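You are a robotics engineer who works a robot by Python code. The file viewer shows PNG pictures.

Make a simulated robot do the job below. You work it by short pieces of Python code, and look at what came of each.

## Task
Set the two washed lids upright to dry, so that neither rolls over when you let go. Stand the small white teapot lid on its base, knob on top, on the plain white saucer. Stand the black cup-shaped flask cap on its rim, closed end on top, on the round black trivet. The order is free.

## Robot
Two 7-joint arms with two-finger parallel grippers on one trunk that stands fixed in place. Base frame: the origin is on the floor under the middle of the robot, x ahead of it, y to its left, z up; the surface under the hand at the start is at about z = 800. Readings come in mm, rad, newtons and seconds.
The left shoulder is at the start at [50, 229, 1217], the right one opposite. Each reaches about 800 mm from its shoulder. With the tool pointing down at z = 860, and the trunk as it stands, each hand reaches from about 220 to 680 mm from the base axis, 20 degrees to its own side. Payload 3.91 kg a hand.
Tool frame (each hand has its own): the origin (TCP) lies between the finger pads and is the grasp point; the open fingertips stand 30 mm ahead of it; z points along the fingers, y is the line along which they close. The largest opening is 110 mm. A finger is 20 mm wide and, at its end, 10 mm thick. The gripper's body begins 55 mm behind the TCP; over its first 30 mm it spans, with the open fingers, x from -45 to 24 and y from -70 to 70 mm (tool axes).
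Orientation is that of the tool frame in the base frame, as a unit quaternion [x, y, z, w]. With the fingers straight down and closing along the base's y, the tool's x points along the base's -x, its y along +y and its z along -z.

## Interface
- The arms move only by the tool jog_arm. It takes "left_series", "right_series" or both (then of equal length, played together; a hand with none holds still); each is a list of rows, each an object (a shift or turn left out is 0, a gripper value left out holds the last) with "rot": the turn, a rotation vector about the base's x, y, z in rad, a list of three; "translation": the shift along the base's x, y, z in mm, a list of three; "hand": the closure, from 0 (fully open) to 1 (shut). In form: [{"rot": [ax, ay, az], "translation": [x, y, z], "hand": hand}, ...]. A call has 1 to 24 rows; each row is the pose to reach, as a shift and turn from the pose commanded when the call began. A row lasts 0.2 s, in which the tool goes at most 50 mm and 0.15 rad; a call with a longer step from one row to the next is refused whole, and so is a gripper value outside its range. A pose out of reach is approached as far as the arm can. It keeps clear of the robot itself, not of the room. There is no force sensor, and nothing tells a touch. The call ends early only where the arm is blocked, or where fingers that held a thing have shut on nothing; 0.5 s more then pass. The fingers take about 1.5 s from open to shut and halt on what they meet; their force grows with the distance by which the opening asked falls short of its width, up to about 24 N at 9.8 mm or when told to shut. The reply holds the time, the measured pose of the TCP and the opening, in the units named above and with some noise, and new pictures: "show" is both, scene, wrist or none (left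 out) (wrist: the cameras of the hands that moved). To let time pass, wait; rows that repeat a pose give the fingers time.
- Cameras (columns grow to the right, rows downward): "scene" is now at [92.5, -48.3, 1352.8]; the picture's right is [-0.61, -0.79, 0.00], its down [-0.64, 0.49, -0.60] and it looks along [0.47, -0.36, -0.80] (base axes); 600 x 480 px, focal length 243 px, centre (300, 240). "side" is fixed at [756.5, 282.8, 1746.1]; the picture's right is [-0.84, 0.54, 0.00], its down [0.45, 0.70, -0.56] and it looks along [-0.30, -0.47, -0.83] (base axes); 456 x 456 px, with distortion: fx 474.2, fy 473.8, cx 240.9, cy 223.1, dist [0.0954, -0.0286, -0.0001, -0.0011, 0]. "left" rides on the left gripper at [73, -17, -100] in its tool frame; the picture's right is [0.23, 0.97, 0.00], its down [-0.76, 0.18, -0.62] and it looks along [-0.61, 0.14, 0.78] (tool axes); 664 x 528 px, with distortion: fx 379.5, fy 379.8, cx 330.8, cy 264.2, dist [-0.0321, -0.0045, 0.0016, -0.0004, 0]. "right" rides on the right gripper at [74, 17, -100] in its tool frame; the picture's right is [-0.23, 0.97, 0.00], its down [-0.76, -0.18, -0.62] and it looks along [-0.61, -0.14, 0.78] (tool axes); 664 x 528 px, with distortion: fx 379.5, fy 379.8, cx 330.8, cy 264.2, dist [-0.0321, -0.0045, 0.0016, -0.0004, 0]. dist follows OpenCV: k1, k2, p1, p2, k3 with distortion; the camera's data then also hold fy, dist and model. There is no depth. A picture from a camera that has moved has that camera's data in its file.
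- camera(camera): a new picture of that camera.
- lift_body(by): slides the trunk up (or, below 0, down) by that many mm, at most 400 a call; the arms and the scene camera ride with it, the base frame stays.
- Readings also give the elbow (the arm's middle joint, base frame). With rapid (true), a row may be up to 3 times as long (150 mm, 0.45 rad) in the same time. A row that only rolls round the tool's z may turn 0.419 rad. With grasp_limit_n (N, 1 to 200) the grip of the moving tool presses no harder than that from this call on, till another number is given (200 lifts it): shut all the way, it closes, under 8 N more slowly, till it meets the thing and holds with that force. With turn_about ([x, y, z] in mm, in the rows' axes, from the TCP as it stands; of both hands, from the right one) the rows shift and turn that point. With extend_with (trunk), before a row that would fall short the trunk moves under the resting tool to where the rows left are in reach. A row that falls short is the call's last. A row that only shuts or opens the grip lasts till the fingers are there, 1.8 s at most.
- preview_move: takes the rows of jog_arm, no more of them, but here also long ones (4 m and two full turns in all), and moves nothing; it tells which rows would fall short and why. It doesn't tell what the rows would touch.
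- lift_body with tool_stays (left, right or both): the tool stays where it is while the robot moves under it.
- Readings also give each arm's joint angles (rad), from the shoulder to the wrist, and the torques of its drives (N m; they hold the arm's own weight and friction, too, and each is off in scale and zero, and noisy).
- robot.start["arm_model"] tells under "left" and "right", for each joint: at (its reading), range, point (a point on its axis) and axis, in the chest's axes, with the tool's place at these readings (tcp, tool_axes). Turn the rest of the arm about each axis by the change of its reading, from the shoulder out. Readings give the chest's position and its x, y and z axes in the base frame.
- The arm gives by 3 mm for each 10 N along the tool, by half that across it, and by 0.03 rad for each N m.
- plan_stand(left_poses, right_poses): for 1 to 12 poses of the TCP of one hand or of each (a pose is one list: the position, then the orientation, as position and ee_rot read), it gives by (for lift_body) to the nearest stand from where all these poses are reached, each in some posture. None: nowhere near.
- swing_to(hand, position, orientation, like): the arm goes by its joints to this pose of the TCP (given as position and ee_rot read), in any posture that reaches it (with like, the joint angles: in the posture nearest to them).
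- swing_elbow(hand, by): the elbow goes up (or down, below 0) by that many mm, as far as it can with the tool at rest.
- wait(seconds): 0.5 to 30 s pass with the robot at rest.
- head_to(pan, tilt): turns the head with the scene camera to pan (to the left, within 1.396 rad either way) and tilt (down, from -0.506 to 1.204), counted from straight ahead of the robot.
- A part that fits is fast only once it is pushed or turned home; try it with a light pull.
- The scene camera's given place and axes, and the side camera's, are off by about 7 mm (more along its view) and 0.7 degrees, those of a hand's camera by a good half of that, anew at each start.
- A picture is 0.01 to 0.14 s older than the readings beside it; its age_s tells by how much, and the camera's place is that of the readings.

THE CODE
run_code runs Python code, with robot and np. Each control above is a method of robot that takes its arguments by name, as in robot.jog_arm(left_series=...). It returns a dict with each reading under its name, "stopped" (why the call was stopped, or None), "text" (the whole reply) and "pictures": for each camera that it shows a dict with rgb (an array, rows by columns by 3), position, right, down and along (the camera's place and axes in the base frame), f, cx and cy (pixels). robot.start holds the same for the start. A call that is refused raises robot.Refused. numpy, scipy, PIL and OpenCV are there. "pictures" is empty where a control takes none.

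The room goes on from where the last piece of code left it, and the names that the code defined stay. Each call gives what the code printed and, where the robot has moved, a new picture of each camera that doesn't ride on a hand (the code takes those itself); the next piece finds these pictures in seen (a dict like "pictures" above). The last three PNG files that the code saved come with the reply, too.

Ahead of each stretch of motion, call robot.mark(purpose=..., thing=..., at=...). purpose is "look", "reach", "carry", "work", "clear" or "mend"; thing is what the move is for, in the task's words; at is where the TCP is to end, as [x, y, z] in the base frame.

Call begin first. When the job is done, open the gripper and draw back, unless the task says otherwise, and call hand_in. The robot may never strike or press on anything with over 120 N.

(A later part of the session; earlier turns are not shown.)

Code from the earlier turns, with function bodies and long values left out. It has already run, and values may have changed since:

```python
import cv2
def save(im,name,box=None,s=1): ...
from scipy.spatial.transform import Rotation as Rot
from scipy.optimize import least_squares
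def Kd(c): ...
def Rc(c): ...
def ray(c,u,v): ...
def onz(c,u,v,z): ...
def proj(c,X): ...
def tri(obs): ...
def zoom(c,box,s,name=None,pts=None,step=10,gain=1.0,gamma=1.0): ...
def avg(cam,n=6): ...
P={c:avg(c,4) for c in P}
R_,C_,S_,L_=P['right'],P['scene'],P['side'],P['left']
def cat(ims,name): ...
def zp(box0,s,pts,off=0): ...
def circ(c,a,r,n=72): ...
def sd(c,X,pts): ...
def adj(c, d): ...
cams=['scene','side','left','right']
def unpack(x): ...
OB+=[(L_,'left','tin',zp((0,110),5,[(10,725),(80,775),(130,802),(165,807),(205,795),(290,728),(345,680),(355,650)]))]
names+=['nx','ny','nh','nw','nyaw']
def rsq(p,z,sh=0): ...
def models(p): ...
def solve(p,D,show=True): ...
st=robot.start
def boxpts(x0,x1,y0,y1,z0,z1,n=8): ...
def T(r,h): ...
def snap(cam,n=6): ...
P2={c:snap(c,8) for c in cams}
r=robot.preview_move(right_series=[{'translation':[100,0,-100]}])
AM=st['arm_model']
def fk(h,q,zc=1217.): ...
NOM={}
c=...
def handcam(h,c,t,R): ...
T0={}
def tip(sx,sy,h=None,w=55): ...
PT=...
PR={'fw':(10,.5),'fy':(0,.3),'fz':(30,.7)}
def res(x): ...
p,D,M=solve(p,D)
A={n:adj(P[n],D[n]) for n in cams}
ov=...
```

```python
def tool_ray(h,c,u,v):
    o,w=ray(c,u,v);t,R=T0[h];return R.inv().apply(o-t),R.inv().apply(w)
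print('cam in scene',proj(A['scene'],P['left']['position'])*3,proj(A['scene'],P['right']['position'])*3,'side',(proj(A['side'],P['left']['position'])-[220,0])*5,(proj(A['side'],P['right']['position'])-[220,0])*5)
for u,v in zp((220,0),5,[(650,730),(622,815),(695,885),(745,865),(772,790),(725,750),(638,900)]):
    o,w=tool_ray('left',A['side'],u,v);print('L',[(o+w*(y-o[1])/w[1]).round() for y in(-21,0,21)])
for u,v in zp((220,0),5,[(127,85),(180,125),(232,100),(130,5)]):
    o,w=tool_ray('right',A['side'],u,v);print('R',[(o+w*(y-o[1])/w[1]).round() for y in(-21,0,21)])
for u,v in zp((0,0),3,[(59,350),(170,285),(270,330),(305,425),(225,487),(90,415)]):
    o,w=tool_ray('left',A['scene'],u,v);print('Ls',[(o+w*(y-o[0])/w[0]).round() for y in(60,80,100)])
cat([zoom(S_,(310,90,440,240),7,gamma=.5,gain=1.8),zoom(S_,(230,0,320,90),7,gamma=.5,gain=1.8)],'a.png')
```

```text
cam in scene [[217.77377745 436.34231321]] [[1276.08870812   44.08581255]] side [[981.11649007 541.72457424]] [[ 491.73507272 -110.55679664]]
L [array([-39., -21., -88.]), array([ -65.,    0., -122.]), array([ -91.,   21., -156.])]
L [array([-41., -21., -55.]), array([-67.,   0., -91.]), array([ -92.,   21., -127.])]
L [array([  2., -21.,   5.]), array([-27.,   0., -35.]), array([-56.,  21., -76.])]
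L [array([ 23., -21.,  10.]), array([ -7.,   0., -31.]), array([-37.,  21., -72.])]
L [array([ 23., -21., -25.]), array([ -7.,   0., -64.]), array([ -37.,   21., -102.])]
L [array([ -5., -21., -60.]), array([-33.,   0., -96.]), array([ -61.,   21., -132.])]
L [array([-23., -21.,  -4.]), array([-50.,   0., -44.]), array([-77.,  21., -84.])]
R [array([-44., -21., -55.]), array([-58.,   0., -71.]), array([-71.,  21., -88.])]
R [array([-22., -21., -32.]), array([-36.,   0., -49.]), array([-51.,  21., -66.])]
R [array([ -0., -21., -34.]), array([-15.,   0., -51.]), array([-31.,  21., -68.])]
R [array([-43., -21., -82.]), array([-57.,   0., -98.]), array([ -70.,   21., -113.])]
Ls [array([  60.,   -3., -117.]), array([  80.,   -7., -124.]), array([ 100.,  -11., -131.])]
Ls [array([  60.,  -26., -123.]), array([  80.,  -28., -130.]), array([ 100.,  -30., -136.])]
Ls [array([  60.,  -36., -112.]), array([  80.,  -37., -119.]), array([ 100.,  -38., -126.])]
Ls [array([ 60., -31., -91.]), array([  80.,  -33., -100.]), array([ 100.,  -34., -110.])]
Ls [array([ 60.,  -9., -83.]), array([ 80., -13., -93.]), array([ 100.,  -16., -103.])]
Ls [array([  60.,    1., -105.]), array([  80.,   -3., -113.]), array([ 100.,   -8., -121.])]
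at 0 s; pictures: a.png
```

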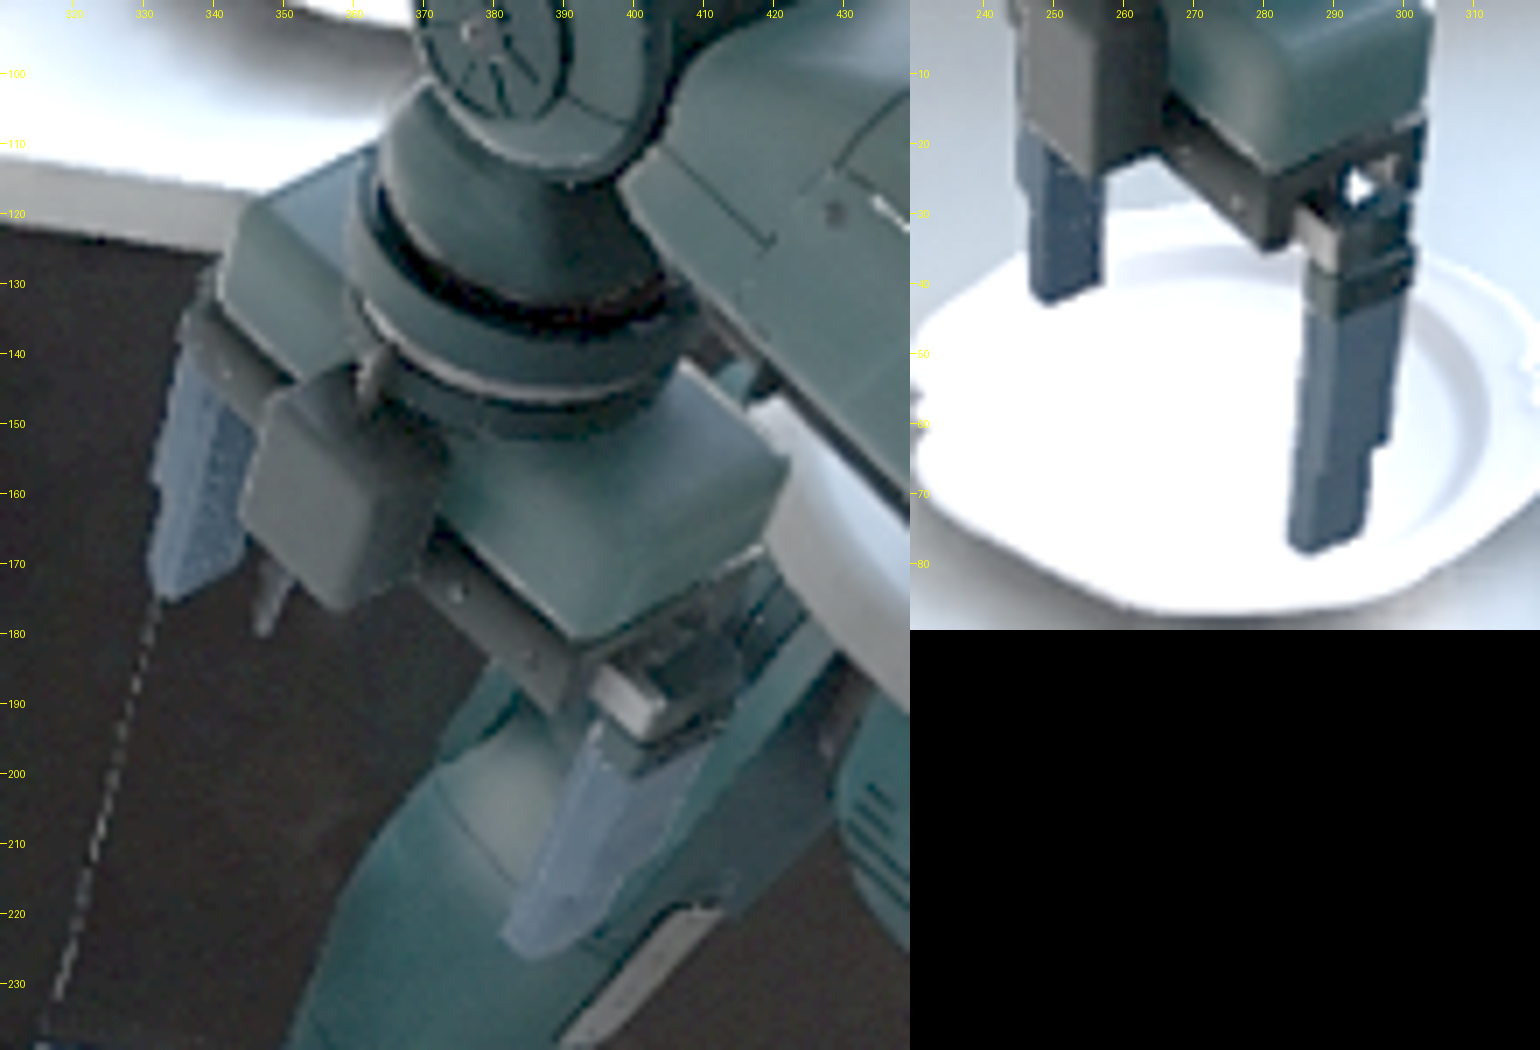

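```python
def U(v): v=np.array(v,float);return v/np.linalg.norm(v)
def frame(z,x):
    z=U(z);x=np.array(x,float);x=U(x-z*(x@z));return Rot.from_matrix(np.array([x,np.cross(z,x),z]).T)
def surf(x0,x1,y0,y1,z0,z1,s=5):
    g=[np.linspace(a,b,max(2,int(abs(b-a)/s)+1)) for a,b in((x0,x1),(y0,y1),(z0,z1))]
    X=np.stack(np.meshgrid(*g,indexing='ij'),-1);m=np.ones(X.shape[:3],bool);m[1:-1,1:-1,1:-1]=False;return X[m]
def handpts(h,w=110,part='all',s=5):
    sg=1 if h=='right' else -1
    F=[surf(-10,10,w/2,w/2+10,5,30,2.5),surf(-10,10,-w/2-10,-w/2,5,30,2.5),surf(-10,10,w/2,w/2+15,-60,5,s),surf(-10,10,-w/2-15,-w/2,-60,5,s)]
    B=[surf(-24,24,-60,60,-110,-55,s),surf(-45,-24,-15,15,-110,-62,s),surf(55,102,17*sg-20,17*sg+20,-135,-85,s)]+[circ([0,0,z],[0,0,1],38,30) for z in range(-220,-100,10)]
    return np.vstack({'all':F+B,'f':F,'b':B}[part])
def d_tin(X):
    Y=Rot.from_rotvec([0,0,-p['nyaw']]).apply(X-[p['nx'],p['ny'],0]);q=np.abs(Y[:,:2])-(p['nw']-10)
    d=np.linalg.norm(np.maximum(q,0),axis=1)+np.minimum(q.max(1),0)-10;dz=X[:,2]-p['tz']-p['nh']
    return (np.hypot(np.maximum(d,0),np.maximum(dz,0))+np.minimum(np.maximum(d,dz),0)).min()
def clear(h,t,R,w=110):
    X=R.apply(handpts(h,w))+t;return dict(tin=round(d_tin(X),1),table=round(X[:,2].min()-p['tz'],1))
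def ik(h,t,R,q0,zc,wq=3.,ez=None):
    rg=np.array(AM[h]['range']);Rm=R.as_matrix()
    def f(q):
        a,B,pts=fk(h,q,zc);r=[a-t,200*cv2.Rodrigues(B@Rm.T)[0][:,0],wq*(q-q0)*.1]
        if ez is not None: r.append([(pts[3,2]-ez)*.01])
        return np.concatenate(r)
    s=least_squares(f,np.clip(q0,rg[:,0]+.031,rg[:,1]-.031),bounds=(rg[:,0]+.03,rg[:,1]-.03))
    return s.x,np.linalg.norm(s.fun[:6]),fk(h,s.x,zc)[2][3]
Z=np.array([0,0,1.]);rad=np.radians
def cap_pick(e=40,ahead=10):
    ah=U([*M['cap_a'][:2],0]);R=frame(ah*np.cos(rad(e))-Z*np.sin(rad(e)),Z);return M['cap_c']-R.apply([0,0,ahead]),R
def lid_pick(tilt,psi=0,ahead=14):
    k=M['lid_k'];kh=U([*k[:2],0]);R=frame(-kh*np.sin(rad(tilt))-Z*np.cos(rad(tilt)),-kh);R=Rot.from_rotvec(k*rad(psi))*R
    return M['lid_c']-R.apply([0,0,ahead]),R
def pose(t,R): return [*map(float,t),*map(float,R.as_quat())]
np.set_printoptions(precision=2,suppress=True,linewidth=170)
for psi in(0,10,20,-10):
  for tilt in(15,20,25,30):
    t,R=lid_pick(tilt,psi);w=t+R.apply([0,0,-190])
    print(psi,tilt,clear('right',t,R),'wrist',w,'reach',np.hypot(w[0]-50,w[1]+229).round(),robot.plan_stand(right_poses=[pose(t,R)])['text'])
t,R=cap_pick();print(t,clear('right',t,R,70),robot.plan_stand(right_poses=[pose(t,R)])['text'])
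for tilt in(40,45,50,55):
    d=U([p['sx']-50,p['sy']-229,0]);R=frame(d*np.sin(rad(tilt))-Z*np.cos(rad(tilt)),Z);t=np.array([p['sx'],p['sy'],p['tz']+43])-R.apply([0,0,22])
    w=t+R.apply([0,0,-190]);print(tilt,np.hypot(w[0]-50,w[1]-229).round(),w,robot.plan_stand(left_poses=[pose(t,R)])['text'])
for q4 in(0.035,.2,.4,.6,.8):
    q=np.array(AM['right']['at']);q[3]=q4;pts=fk('right',q)[2];print(q4,np.linalg.norm(pts[5]-pts[1]))
```

```text
0 15 {'tin': np.float64(16.9), 'table': np.float64(11.6)} wrist [ 646.64 -257.36 1028.33] reach 597.0 by: None
0 20 {'tin': np.float64(7.8), 'table': np.float64(11.2)} wrist [ 632.76 -267.13 1022.98] reach 584.0 by: None
0 25 {'tin': np.float64(-1.6), 'table': np.float64(10.9)} wrist [ 619.32 -276.6  1016.17] reach 571.0 by: -200.0
0 30 {'tin': np.float64(-8.4), 'table': np.float64(10.8)} wrist [ 606.41 -285.69 1007.95] reach 559.0 by: -200.0
10 15 {'tin': np.float64(19.5), 'table': np.float64(4.1)} wrist [ 631.07 -231.89 1026.58] reach 581.0 by: None
10 20 {'tin': np.float64(10.6), 'table': np.float64(3.7)} wrist [ 616.37 -240.33 1021.13] reach 566.0 by: -200.0
10 25 {'tin': np.float64(1.4), 'table': np.float64(3.4)} wrist [ 602.24 -248.67 1014.25] reach 553.0 by: -200.0
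10 30 {'tin': np.float64(-5.5), 'table': np.float64(3.3)} wrist [ 588.77 -256.84 1005.97] reach 539.0 by: -200.0
20 15 {'tin': np.float64(24.3), 'table': np.float64(-3.0)} wrist [ 619.12 -204.97 1021.37] reach 570.0 by: -200.0
20 20 {'tin': np.float64(15.9), 'table': np.float64(-3.4)} wrist [ 603.8  -212.   1015.66] reach 554.0 by: -200.0
20 25 {'tin': np.float64(8.4), 'table': np.float64(-3.6)} wrist [ 589.14 -219.15 1008.54] reach 539.0 by: -200.0
20 30 {'tin': np.float64(3.6), 'table': np.float64(-3.7)} wrist [ 575.25 -226.35 1000.07] reach 525.0 by: -200.0
-10 15 {'tin': np.float64(16.0), 'table': np.float64(4.1)} wrist [ 665.37 -280.62 1026.58] reach 618.0 by: None
-10 20 {'tin': np.float64(6.3), 'table': np.float64(3.7)} wrist [ 652.47 -291.6  1021.13] reach 606.0 by: None
-10 25 {'tin': np.float64(-1.8), 'table': np.float64(3.4)} wrist [ 639.85 -302.1  1014.25] reach 594.0 by: None
-10 30 {'tin': np.float64(-8.6), 'table': np.float64(3.3)} wrist [ 627.62 -312.02 1005.97] reach 584.0 by: None
[ 535.55 -359.17  843.07] {'tin': np.float64(9.0), 'table': np.float64(14.5)} by: -100.0
40 592.0 [ 597.03    2.08 1007.04] by: None
45 579.0 [584.44   7.3  994.54] by: -200.0
50 566.0 [572.9   12.09 980.91] by: -200.0
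55 555.0 [562.5   16.4  966.23] by: -200.0
0.035 610.5444757481035
0.2 610.8870017631167
0.4 605.7344405900631
0.6 594.5312744473243
0.8 577.3895399072572
at 0 s; pictures: scene, side
```

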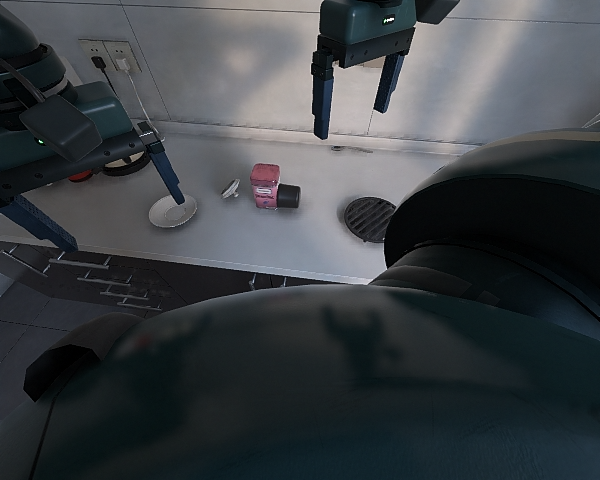

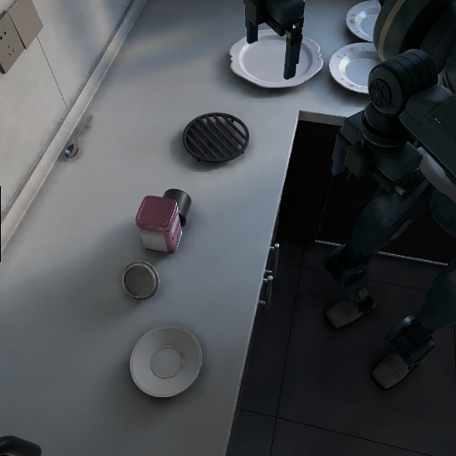

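```python
from scipy.spatial.transform import Slerp
def bez(ctrl,n=200):
    # Bezier curve of poses (de Casteljau)
    s=np.linspace(0,1,n)
    Ts=[np.tile(c[0],(n,1)) for c in ctrl];Rs=[Rot.from_quat(np.tile(c[1].as_quat(),(n,1))) for c in ctrl]
    while len(Ts)>1:
        Ts=[a+(b-a)*s[:,None] for a,b in zip(Ts,Ts[1:])]
        Rs=[Rot.from_rotvec((b*a.inv()).as_rotvec()*s[:,None])*a for a,b in zip(Rs,Rs[1:])]
    return Ts[0],Rs[0]
def sample(curves,v=42,w=.14,ramp=3,nmin=1):
    cost=np.max([np.maximum(np.linalg.norm(np.diff(t,axis=0),axis=1)/v,(R[1:]*R[:-1].inv()).magnitude()/w) for t,R in curves],0)+1e-9
    C=np.r_[0,np.cumsum(cost)]
    for n in range(nmin,100):
        i=np.arange(n);sp=np.minimum(1,np.minimum(i+1,n-i)/(ramp+.5))
        if sp.sum()>=C[-1]: break
    u=np.interp(np.cumsum(sp)/sp.sum()*C[-1],C,np.arange(len(C)));u=np.clip(u,0,len(C)-1);out=[]
    for t,R in curves:
        Rs=Slerp(np.arange(len(C)),R)(u);ts=np.array([np.interp(u,np.arange(len(C)),t[:,j]) for j in range(3)]).T
        out.append([(ts[j],Rs[j]) for j in range(n)])
    return out
def back(P_,d,up=0): return P_[0]-P_[1].apply([0,0,d])+Z*up,P_[1]
def sim(h,path,q,zc,w=110,lab=''):
    worst=0;cl=[];Q=[];E=[]
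    for t,R in path:
        q,e,el=ik(h,t,R,q,zc);worst=max(worst,e);c=clear(h,t,R,w);cl.append([c['tin'],c['table']]);Q.append(q);E.append(el)
    rg=np.array(AM[h]['range']);Q=np.array(Q)
    print(lab,len(path),'err',round(worst,1),'clear',np.min(cl,0),'q',q,'margin',np.minimum(Q-rg[:,0],rg[:,1]-Q).min(0),'elbow',el.round(),'lowest',np.min(E,0)[2].round());return q
def align(a,b):
    a=U(a);b=U(b);ax=np.cross(a,b);n=np.linalg.norm(ax)
    return Rot.from_rotvec(ax/n*np.arctan2(n,a@b)) if n>1e-9 else Rot.identity()
def cap_place(G,yaw,dz=0):
    Q=Rot.from_rotvec(Z*rad(yaw))*align(M['cap_a'],-Z)
    c=np.array([p['tx'],p['ty'],p['tz']+p['th']+p['cL']/2+dz]);return c+Q.apply(G[0]-M['cap_c']),Q*G[1]
zc=1216.5-190
S0={h:(T0[h][0]-190*Z,T0[h][1]) for h in T0}
G=cap_pick();q=np.array(AM['right']['at'])
q=sim('right',sample([bez([S0['right'],back(G,70)])])[0],q,zc,lab='pre')
q=sim('right',sample([bez([back(G,70),G])])[0],q,zc,lab='pick');qp=q
for yaw in(0,20,60,40):
    PL=cap_place(G,yaw)
    q=sim('right',sample([bez([G,back(G,50,70),back(PL,0,100),PL])])[0],qp,zc,70,lab=f'place{yaw}')
GL=lid_pick(17,10,19);print(clear('right',*GL))
q=sim('right',sample([bez([PL,back(PL,120,60),back(GL,100,120),back(GL,70)])])[0],q,zc,lab='prelid')
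q=sim('right',sample([bez([back(GL,70),GL])])[0],q,zc,lab='lid');ql=q
kt=GL[1].inv().apply(M['lid_k']);print(kt)
for az in(30,50,70):
  for el,roll in((0,0),(0,30),(10,30),(-10,30)):
    z=np.array([np.cos(rad(az))*np.cos(rad(el)),np.sin(rad(az))*np.cos(rad(el)),np.sin(rad(el))])
    R=Rot.from_rotvec(-z*rad(roll))*frame(z,-Z);H=(np.array([600,-90,1000])-R.apply([0,0,19]),R)
    print(az,el,roll,'k',R.apply(kt),'turn',np.degrees((R*GL[1].inv()).as_rotvec()),np.degrees((R*GL[1].inv()).magnitude()).round())
    sim('right',sample([bez([back(GL,90),back(GL,130,30),H])])[0],ql,zc,86,lab='   ho')
```

```text
pre 20 err 0.0 clear [52.4 59.5] q [-0.45  1.98  0.04  1.66 -0.22  0.64 -1.37] margin [0.71 0.42 2.23 0.39 1.98 0.46 0.53] elbow [ 122. -513. 1131.] lowest 1131.0
pick 4 err 0.0 clear [16.2 14.5] q [-0.8   2.12  0.24  1.6   0.06  0.5  -1.58] margin [0.35 0.44 2.32 0.86 2.65 1.4  1.42] elbow [ 183. -491. 1128.] lowest 1128.0
place0 15 err 0.0 clear [14.  25.3] q [-0.64  2.47 -0.07  1.76 -1.21  1.38 -0.47] margin [0.4  0.03 2.33 0.76 1.65 0.62 1.51] elbow [ 210. -423. 1208.] lowest 1130.0
place20 16 err 0.0 clear [13.6 24.6] q [-0.53  2.45 -0.1   1.96 -1.47  1.28 -0.54] margin [0.39 0.06 2.33 0.56 1.39 0.73 1.5 ] elbow [ 188. -428. 1221.] lowest 1130.0
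place60 17 err 0.0 clear [13.7 24.9] q [-0.22  2.34 -0.35  2.29 -2.08  1.06 -0.77] margin [0.4  0.12 2.2  0.23 0.79 0.95 1.49] elbow [ 114. -456. 1229.] lowest 1131.0
place40 16 err 0.0 clear [13.8 25. ] q [-0.4   2.41 -0.19  2.14 -1.76  1.18 -0.63] margin [0.4  0.08 2.34 0.37 1.1  0.83 1.5 ] elbow [ 157. -440. 1228.] lowest 1131.0
{'tin': np.float64(15.9), 'table': np.float64(8.7)}
prelid 16 err 34.9 clear [39.6 38.5] q [-1.12  2.54  1.    1.27 -1.27  1.    0.06] margin [0.03 0.03 1.3  0.36 1.12 0.47 2.3 ] elbow [ 293. -392. 1131.] lowest 1131.0
lid 4 err 63.6 clear [15.9  8.7] q [-1.12  2.54  0.81  1.34 -1.24  0.74  0.08] margin [0.03 0.03 1.6  1.17 1.6  1.05 2.92] elbow [ 293. -394. 1128.] lowest 1128.0
[-0.86  0.    0.51]
30 0 0 k [0.44 0.26 0.86] turn [-127.03  -63.04  104.15] 176.0
   ho 25 err 47.1 clear [43.4 96.1] q [-1.12  2.34  1.12  1.95 -2.83  0.52 -1.52] margin [0.03 0.03 1.33 0.53 0.03 0.74 1.48] elbow [ 259. -440. 1118.] lowest 1118.0
30 0 30 k [0.23 0.63 0.74] turn [126.94  35.38 -90.69] 160.0
   ho 23 err 26.5 clear [24.3 91.5] q [-0.95  2.53  0.68  1.97  2.67  0.76 -1.11] margin [0.03 0.03 1.42 0.55 0.19 0.84 1.89] elbow [ 271. -396. 1167.] lowest 1110.0
30 10 30 k [0.11 0.56 0.82] turn [135.89  37.44 -80.03] 162.0
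   ho 23 err 26.4 clear [ 9.  66.4] q [-1.12  2.48  0.78  1.94  2.48  0.92 -1.11] margin [0.03 0.03 1.43 0.58 0.39 0.85 1.87] elbow [ 285. -407. 1124.] lowest 1110.0
30 -10 30 k [0.33 0.69 0.64] turn [ 117.29   33.12 -100.54] 158.0
   ho 23 err 26.6 clear [ 40.6 107.4] q [-0.91  2.49  0.76  1.96 -0.15 -0.54  1.74] margin [0.03 0.03 1.4  0.56 1.58 0.83 1.26] elbow [ 259. -406. 1172.] lowest 1122.0
50 0 0 k [0.33 0.39 0.86] turn [ 111.92   82.49 -101.62] 172.0
   ho 25 err 32.1 clear [ 7.3 95.7] q [-1.12  2.35  0.87  1.77  1.68  0.41  0.13] margin [0.03 0.03 1.41 0.74 1.18 0.75 2.11] elbow [ 261. -439. 1114.] lowest 1114.0
50 0 30 k [-0.    0.67  0.74] turn [113.08  54.12 -80.3 ] 149.0
   ho 22 err 26.9 clear [13.7 91.5] q [-1.12  2.35  0.87  1.77  1.68  0.41 -0.39] margin [0.03 0.03 1.41 0.74 1.18 0.8  2.38] elbow [ 261. -439. 1114.] lowest 1113.0
50 10 30 k [-0.09  0.56  0.82] turn [121.81  57.85 -71.15] 152.0
   ho 22 err 26.8 clear [-3.2 66.4] q [-1.12  2.43  0.73  1.75  1.77  0.74 -0.44] margin [0.03 0.03 1.42 0.77 1.1  0.81 2.56] elbow [ 277. -420. 1119.] lowest 1116.0
50 -10 30 k [0.08 0.76 0.64] turn [103.9   50.16 -88.67] 146.0
   ho 21 err 26.9 clear [ 30.1 107.7] q [-1.12  2.31  1.    1.77  1.33  0.12 -0.04] margin [0.03 0.03 1.4  0.75 1.53 0.8  1.96] elbow [ 255. -446. 1113.] lowest 1113.0
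70 0 0 k [0.17 0.48 0.86] turn [ 90.48  94.99 -92.51] 161.0
   ho 23 err 47.6 clear [ 0.4 96.4] q [-1.12  2.47  0.75  1.45  0.94  0.8   0.92] margin [0.03 0.03 1.4  0.99 1.58 0.68 2.03] elbow [ 283. -410. 1123.] lowest 1123.0
70 0 30 k [-0.23  0.63  0.74] turn [ 97.72  69.9  -68.89] 138.0
   ho 20 err 32.3 clear [-1.7 91.5] q [-1.12  2.47  0.75  1.45  0.94  0.8   0.4 ] margin [0.03 0.03 1.41 1.01 1.58 0.75 2.45] elbow [ 283. -410. 1123.] lowest 1123.0
70 10 30 k [-0.28  0.5   0.82] turn [105.8   75.2  -61.21] 144.0
   ho 21 err 33.2 clear [ 2.7 66.4] q [-1.12  2.54  0.62  1.46  1.24  0.99  0.17] margin [0.03 0.03 1.42 0.99 1.58 0.75 2.62] elbow [ 293. -396. 1125.] lowest 1125.0
70 -10 30 k [-0.19  0.74  0.64] turn [ 89.34  64.36 -75.86] 134.0
   ho 20 err 31.8 clear [ 15.8 107.3] q [-1.12  2.43  0.89  1.45  0.52  0.66  0.76] margin [0.03 0.03 1.4  1.03 1.58 0.75 2.2 ] elbow [ 276. -420. 1121.] lowest 1121.0
at 0 s; pictures: none, as the robot has not moved
```

```python
PG=back(G,70)
for ez in(1000,930,960):
    q,e,el=ik('right',*PG,np.array([1.0,1.0,-1.2,1.6,0,.5,-1]),zc,wq=.3,ez=ez);print(q,e,el)
q0=q.copy()
qs=np.array(AM['right']['at'])
for s in np.linspace(0,1,6):
    t,R,pts=fk('right',qs+(q0-qs)*s);print(t.round(),R[:,2],pts[3].round())
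q=sim('right',sample([bez([PG,G])])[0],q0,zc,lab='pick');qp=q
for yaw in(0,20,60,40):
    PL=cap_place(G,yaw)
    q=sim('right',sample([bez([G,back(G,50,70),back(PL,0,100),PL])])[0],qp,zc,70,lab=f'place{yaw}')
q=sim('right',sample([bez([PL,back(PL,120,60),back(GL,100,120),back(GL,70)])])[0],q,zc,lab='prelid')
q=sim('right',sample([bez([back(GL,70),GL])])[0],q,zc,lab='lid');ql=q
def ho(az,el,roll,c=(600,-90,1000)):
    z=np.array([np.cos(rad(az))*np.cos(rad(el)),np.sin(rad(az))*np.cos(rad(el)),np.sin(rad(el))])
    R=Rot.from_rotvec(-z*rad(roll))*frame(z,-Z);return (np.array(c)-R.apply([0,0,19]),R)
for az in(50,70,90):
  for el,roll in((0,0),(0,40),(15,40),(15,60)):
    H=ho(az,el,roll);R=H[1]
    print(az,el,roll,'k',R.apply(kt),'turn',np.degrees((R*GL[1].inv()).magnitude()).round())
    sim('right',sample([bez([back(GL,90),back(GL,130,30),H])])[0],ql,zc,86,lab='   ho')
```

```text
[ 1.2   1.47 -1.22  1.66 -0.99  0.89 -0.85] 0.0004902530162105655 [  98.4  -535.63 1015.08]
[ 0.37  1.23 -0.12  1.66 -1.33  1.16 -0.72] 0.00021184980710863588 [ 106.92 -519.96  933.76]
[ 0.43  1.32 -0.28  1.66 -1.23  1.06 -0.75] 4.763572777428589e-05 [ 101.76 -528.1   960.48]
[ 311. -316. 1209.] [ 0. -0. -1.] [  62. -486. 1392.]
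[ 348. -344. 1202.] [ 0.14  0.19 -0.97] [  55. -512. 1346.]
[ 386. -372. 1186.] [ 0.27  0.33 -0.9 ] [  55. -529. 1297.]
[ 422. -393. 1159.] [ 0.39  0.44 -0.81] [  63. -538. 1246.]
[ 460. -404. 1122.] [ 0.47  0.51 -0.72] [  79. -538. 1197.]
[ 498. -398. 1079.] [ 0.53  0.55 -0.64] [ 102. -528. 1151.]
pick 4 err 0.0 clear [16.2 14.5] q [ 0.62  1.17 -0.53  1.6  -1.36  0.99 -0.71] margin [1.63 1.27 2.04 0.86 1.5  0.96 2.26] elbow [ 139. -511.  931.] lowest 931.0
place0 15 err 0.0 clear [14.  25.3] q [ 2.24  1.2  -2.49  1.76 -1.67  1.95 -0.39] margin [0.62 1.22 0.07 0.76 1.19 0.03 2.31] elbow [ 156. -514. 1089.] lowest 936.0
place20 16 err 0.0 clear [13.6 24.6] q [ 2.25  1.32 -2.44  1.96 -1.93  1.95 -0.63] margin [0.6  1.19 0.13 0.56 0.93 0.03 2.31] elbow [ 128. -526. 1070.] lowest 936.0
place60 17 err 0.0 clear [13.7 24.9] q [ 1.18  1.68 -1.31  2.29 -2.33  1.7  -1.24] margin [1.54 0.89 1.25 0.23 0.53 0.2  1.73] elbow [  39. -539. 1037.] lowest 936.0
place40 16 err 0.0 clear [13.8 25. ] q [ 1.98  1.51 -2.09  2.14 -2.21  1.93 -0.95] margin [0.9  1.05 0.48 0.37 0.66 0.03 2.02] elbow [  87. -537. 1032.] lowest 936.0
prelid 16 err 0.0 clear [39.6 38.5] q [ 1.9   0.46 -2.03  0.99 -1.27  1.18 -0.03] margin [0.53 0.86 0.15 0.36 0.68 0.03 2.05] elbow [ 323. -351. 1111.] lowest 1034.0
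lid 4 err 0.0 clear [15.9  8.7] q [ 1.76  0.38 -2.05  0.84 -1.25  1.08 -0.09] margin [1.08 0.78 0.51 0.8  1.59 0.84 2.91] elbow [ 341. -328. 1073.] lowest 1073.0
50 0 0 k [0.33 0.39 0.86] turn 172.0
   ho 25 err 0.0 clear [ 7.3 95.7] q [ 1.43  0.92 -1.48  1.77 -0.25  0.02  1.74] margin [1.1  0.85 0.77 0.68 1.44 0.44 1.26] elbow [ 253. -463. 1001.] lowest 1001.0
50 0 40 k [-0.09  0.75  0.66] turn 141.0
   ho 21 err 0.0 clear [14.8 96.4] q [ 1.41  0.91 -1.45  1.77 -0.77  0.03  1.55] margin [1.1  0.91 0.77 0.74 1.44 0.6  1.46] elbow [ 253. -462.  997.] lowest 994.0
50 15 40 k [-0.22  0.6   0.77] turn 148.0
   ho 22 err 0.0 clear [-6.3 60.1] q [ 0.86  0.74 -0.84  1.72 -0.38  0.14  0.8 ] margin [1.1  0.91 0.77 0.79 1.45 0.6  2.16] elbow [ 240. -427.  881.] lowest 881.0
50 15 60 k [-0.32  0.77  0.55] turn 135.0
   ho 20 err 0.0 clear [-4.5 78.3] q [ 0.85  0.73 -0.82  1.72 -0.49  0.14  0.56] margin [1.1  0.91 0.77 0.79 1.44 0.65 2.37] elbow [ 239. -425.  877.] lowest 877.0
70 0 0 k [0.17 0.48 0.86] turn 161.0
   ho 23 err 0.0 clear [ 0.4 96.4] q [ 1.41  0.83 -1.41  1.45 -0.16  0.61  1.62] margin [1.1  0.63 0.77 0.23 1.44 0.19 1.38] elbow [ 272. -444.  993.] lowest 993.0
70 0 40 k [-0.34  0.67  0.66] turn 131.0
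   ho 20 err 0.0 clear [ 0.2 96.4] q [ 1.22  0.78 -1.12  1.45 -0.49  0.65  1.15] margin [1.1  0.87 0.77 0.74 1.44 0.47 1.85] elbow [ 271. -435.  955.] lowest 955.0
70 15 40 k [-0.41  0.49  0.77] turn 140.0
   ho 21 err 0.0 clear [-1.9 60.1] q [ 0.97  0.67 -0.85  1.41 -0.35  0.69  0.88] margin [1.1  0.87 0.77 0.67 1.45 0.44 2.12] elbow [ 265. -410.  894.] lowest 894.0
70 15 60 k [-0.57  0.61  0.55] turn 128.0
   ho 19 err 0.0 clear [-0.2 78.3] q [ 0.96  0.66 -0.83  1.41 -0.38  0.69  0.55] margin [1.1  0.91 0.77 0.83 1.45 0.56 2.44] elbow [ 265. -408.  891.] lowest 891.0
90 0 0 k [-0.    0.51  0.86] turn 149.0
   ho 22 err 41.0 clear [-4.  96.4] q [ 1.53  0.15 -1.74  0.06  0.17  1.79  1.52] margin [1.09 0.51 0.72 0.03 1.44 0.06 1.49] elbow [ 359. -256. 1010.] lowest 1010.0
90 0 40 k [-0.55  0.51  0.66] turn 123.0
   ho 19 err 0.0 clear [25.  96.4] q [ 1.3   0.57 -1.09  1.   -0.43  1.23  1.03] margin [1.1  0.65 0.77 0.24 1.44 0.19 1.97] elbow [ 313. -382.  963.] lowest 963.0
90 15 40 k [-0.55  0.32  0.77] turn 133.0
   ho 20 err 37.8 clear [-15.3  60.1] q [ 1.42  0.14 -1.3   0.06 -0.01  1.8   0.76] margin [1.11 0.54 0.77 0.03 1.44 0.1  2.24] elbow [ 357. -252.  985.] lowest 985.0
90 15 60 k [-0.74  0.38  0.55] turn 123.0
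   ho 19 err 0.0 clear [-15.2  78.3] q [ 1.11  0.48 -0.82  0.96 -0.41  1.26  0.6 ] margin [1.11 0.78 0.77 0.44 1.44 0.3  2.4 ] elbow [ 309. -358.  913.] lowest 913.0
at 0 s; pictures: none, as the robot has not moved
```

```python
G=cap_pick(33,13);PG=back(G,70)
q0,e,el=ik('right',*PG,np.array([1.2,1.4,-1.2,1.6,-1,.9,-.85]),zc,wq=.3,ez=975);print(q0,e,el)
q=sim('right',sample([bez([PG,G])])[0],q0,zc,lab='pick')
PL=cap_place(G,65)
q=sim('right',sample([bez([G,back(G,50,70),back(PL,0,100),PL])])[0],q,zc,70,lab='place')
def brief(r):
    print({k:r[k] for k in r if k not in('pictures','text','chest axes')})
robot.mark(purpose='reach',thing='black cup-shaped flask cap',at=PG[0].round(1).tolist())
r=robot.swing_to(hand='right',position=(PG[0]+190*Z).tolist(),orientation=PG[1].as_quat().tolist(),like=q0.tolist());brief(r)
if r['stopped'] is None and np.linalg.norm(np.array(r['right_position'])-PG[0]-190*Z)<10:
    r=robot.lift_body(by=-190);brief(r)
print(PG[0])
last=r
c1=avg('right',3);zoom(c1,(0,0,664,400),2,'a.png',step=50)
```

```text
[ 0.85  1.51 -0.94  1.66 -0.79  0.79 -1.06] 0.002901740176656768 [  83.07 -537.58 1013.07]
pick 4 err 0.0 clear [17.7 17.4] q [ 0.93  1.33 -1.06  1.6  -0.95  0.71 -0.97] margin [2.01 1.08 1.51 0.86 1.91 1.23 1.96] elbow [ 128. -526.  981.] lowest 981.0
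place 17 err 0.0 clear [16.3 27.6] q [ 1.35  1.74 -1.41  2.27 -2.2   1.61 -1.4 ] margin [1.38 0.83 1.16 0.25 0.66 0.28 1.58] elbow [  20. -538. 1037.] lowest 985.0
{'stopped': None, 't': 2.7, 'left_position': [352.9, 2.5, 1172.1], 'left_ee_rot': [0.0, 1.0, 0.0, 0.0], 'left_gripper_width': 110.1, 'left_joint angles': [1.897, 0.293, -1.44, 1.826, -1.208, 1.703, -1.564], 'left_joint torques': [11.72, 1.57, 5.4, -3.12, 0.13, 0.0, -0.16], 'left_elbow': [336.4, 300.9, 1318.0], 'right_position': [492.4, -403.2, 1071.7], 'right_ee_rot': [0.81, 0.34, 0.439, -0.187], 'right_gripper_width': 110.2, 'right_joint angles': [0.752, 1.511, -0.841, 1.658, -0.805, 0.794, -1.044], 'right_joint torques': [7.85, 8.33, 7.32, 0.9, 0.45, -0.36, 0.0], 'right_elbow': [83.3, -538.5, 1202.3], 'trunk travel left (down, up)': [-437.0, 66.0], 'chest position': [0.5, -0.8, 1216.4], 'head pan, tilt': [-0.653, 0.932]}
{'stopped': None, 't': 5.7, 'left_position': [352.2, 3.2, 983.4], 'left_ee_rot': [0.0, 1.0, 0.0, 0.0], 'left_gripper_width': 110.1, 'left_joint angles': [1.899, 0.291, -1.438, 1.824, -1.208, 1.705, -1.564], 'left_joint torques': [10.9, 2.05, 4.99, -2.45, 0.0, -0.13, -0.09], 'left_elbow': [336.2, 298.7, 1124.0], 'right_position': [491.5, -404.1, 883.1], 'right_ee_rot': [0.81, 0.342, 0.439, -0.187], 'right_gripper_width': 110.2, 'right_joint angles': [0.852, 1.515, -0.944, 1.656, -0.794, 0.791, -1.051], 'right_joint torques': [7.77, 7.55, 7.27, 0.27, 0.65, -0.46, -0.06], 'right_elbow': [80.8, -537.4, 1012.0], 'trunk travel left (down, up)': [-247.0, 256.0], 'chest position': [0.6, -0.8, 1026.4], 'head pan, tilt': [-0.653, 0.93]}
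[ 492.51 -403.73  881.85]
at 6 s; pictures: scene, side, a.png
```

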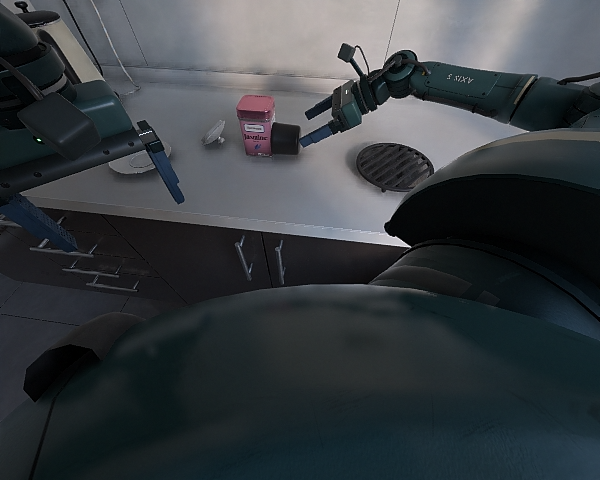

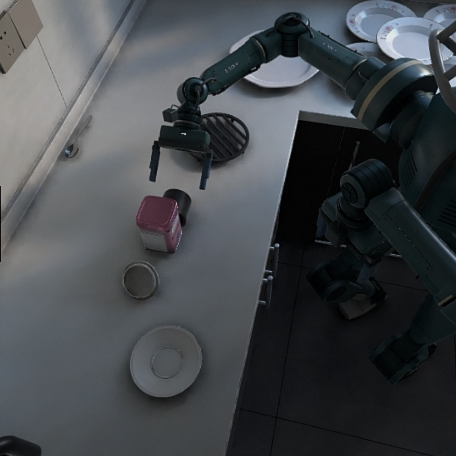

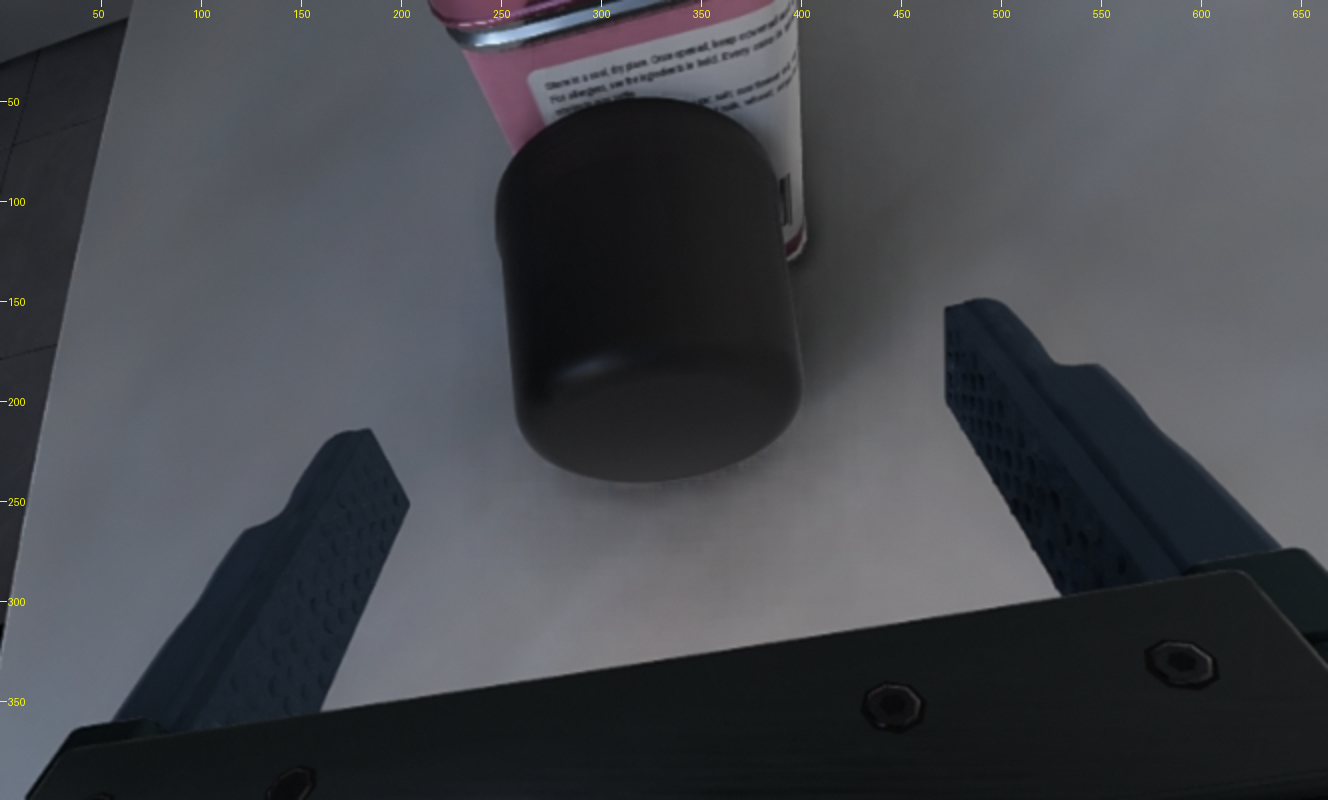

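```python
def toolpose(h,r,c=None):
    t,R=T(r,h);ts=[t];Rs=[R.as_quat()]
    if c is not None:
        R2=Rot.from_matrix(Rc(c).T@Rc(NOM[h]));ts.append(c['position']-R2.apply(NOM[h]['position']));Rs.append(R2.as_quat())
    tf,Rf,_=fk(h,r[h+'_joint angles'],r['chest position'][2])
    ts.append(tf);Rs.append(Rot.from_matrix(Rf).as_quat())
    print('tool est',np.array(ts).round(1).tolist())
    return np.mean(ts,0),Rot.from_quat(Rs).mean()
def hsnap(h,r,n=4):
    c=avg(h,n);tp=toolpose(h,r,c);c=handcam(h,c,*tp);c['tool']=tp;return c
c1=hsnap('right',last);s1=avg('scene',4);l1=hsnap('left',last)
ov=[(M[k],col) for k,col in [('srim','red'),('sin','red'),('triv','red'),('cap','lime'),('lrim','cyan'),('lfl','red'),('knob','yellow'),('tin','yellow')]]
cat([zoom(adj(c1,D['right']),(225,30,425,260),4,pts=ov,step=20,gamma=.6),zoom(c1,(225,30,425,260),4,step=20,gamma=.6)],'a.png')
zoom(s1,(190,85,350,170),10,'b.png')
cat([zoom(s1,(345,130,445,200),10,gamma=.7),zoom(s1,(100,135,180,185),8,gamma=.7)],'c.png')
```

```text
tool est [[491.5, -404.1, 883.1], [491.7, -404.1, 882.7], [492.8, -404.1, 882.8]]
tool est [[352.2, 3.2, 983.4], [351.3, 2.2, 982.1], [352.3, 2.7, 983.4]]
at 6 s; pictures: a.png, b.png, c.png
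```

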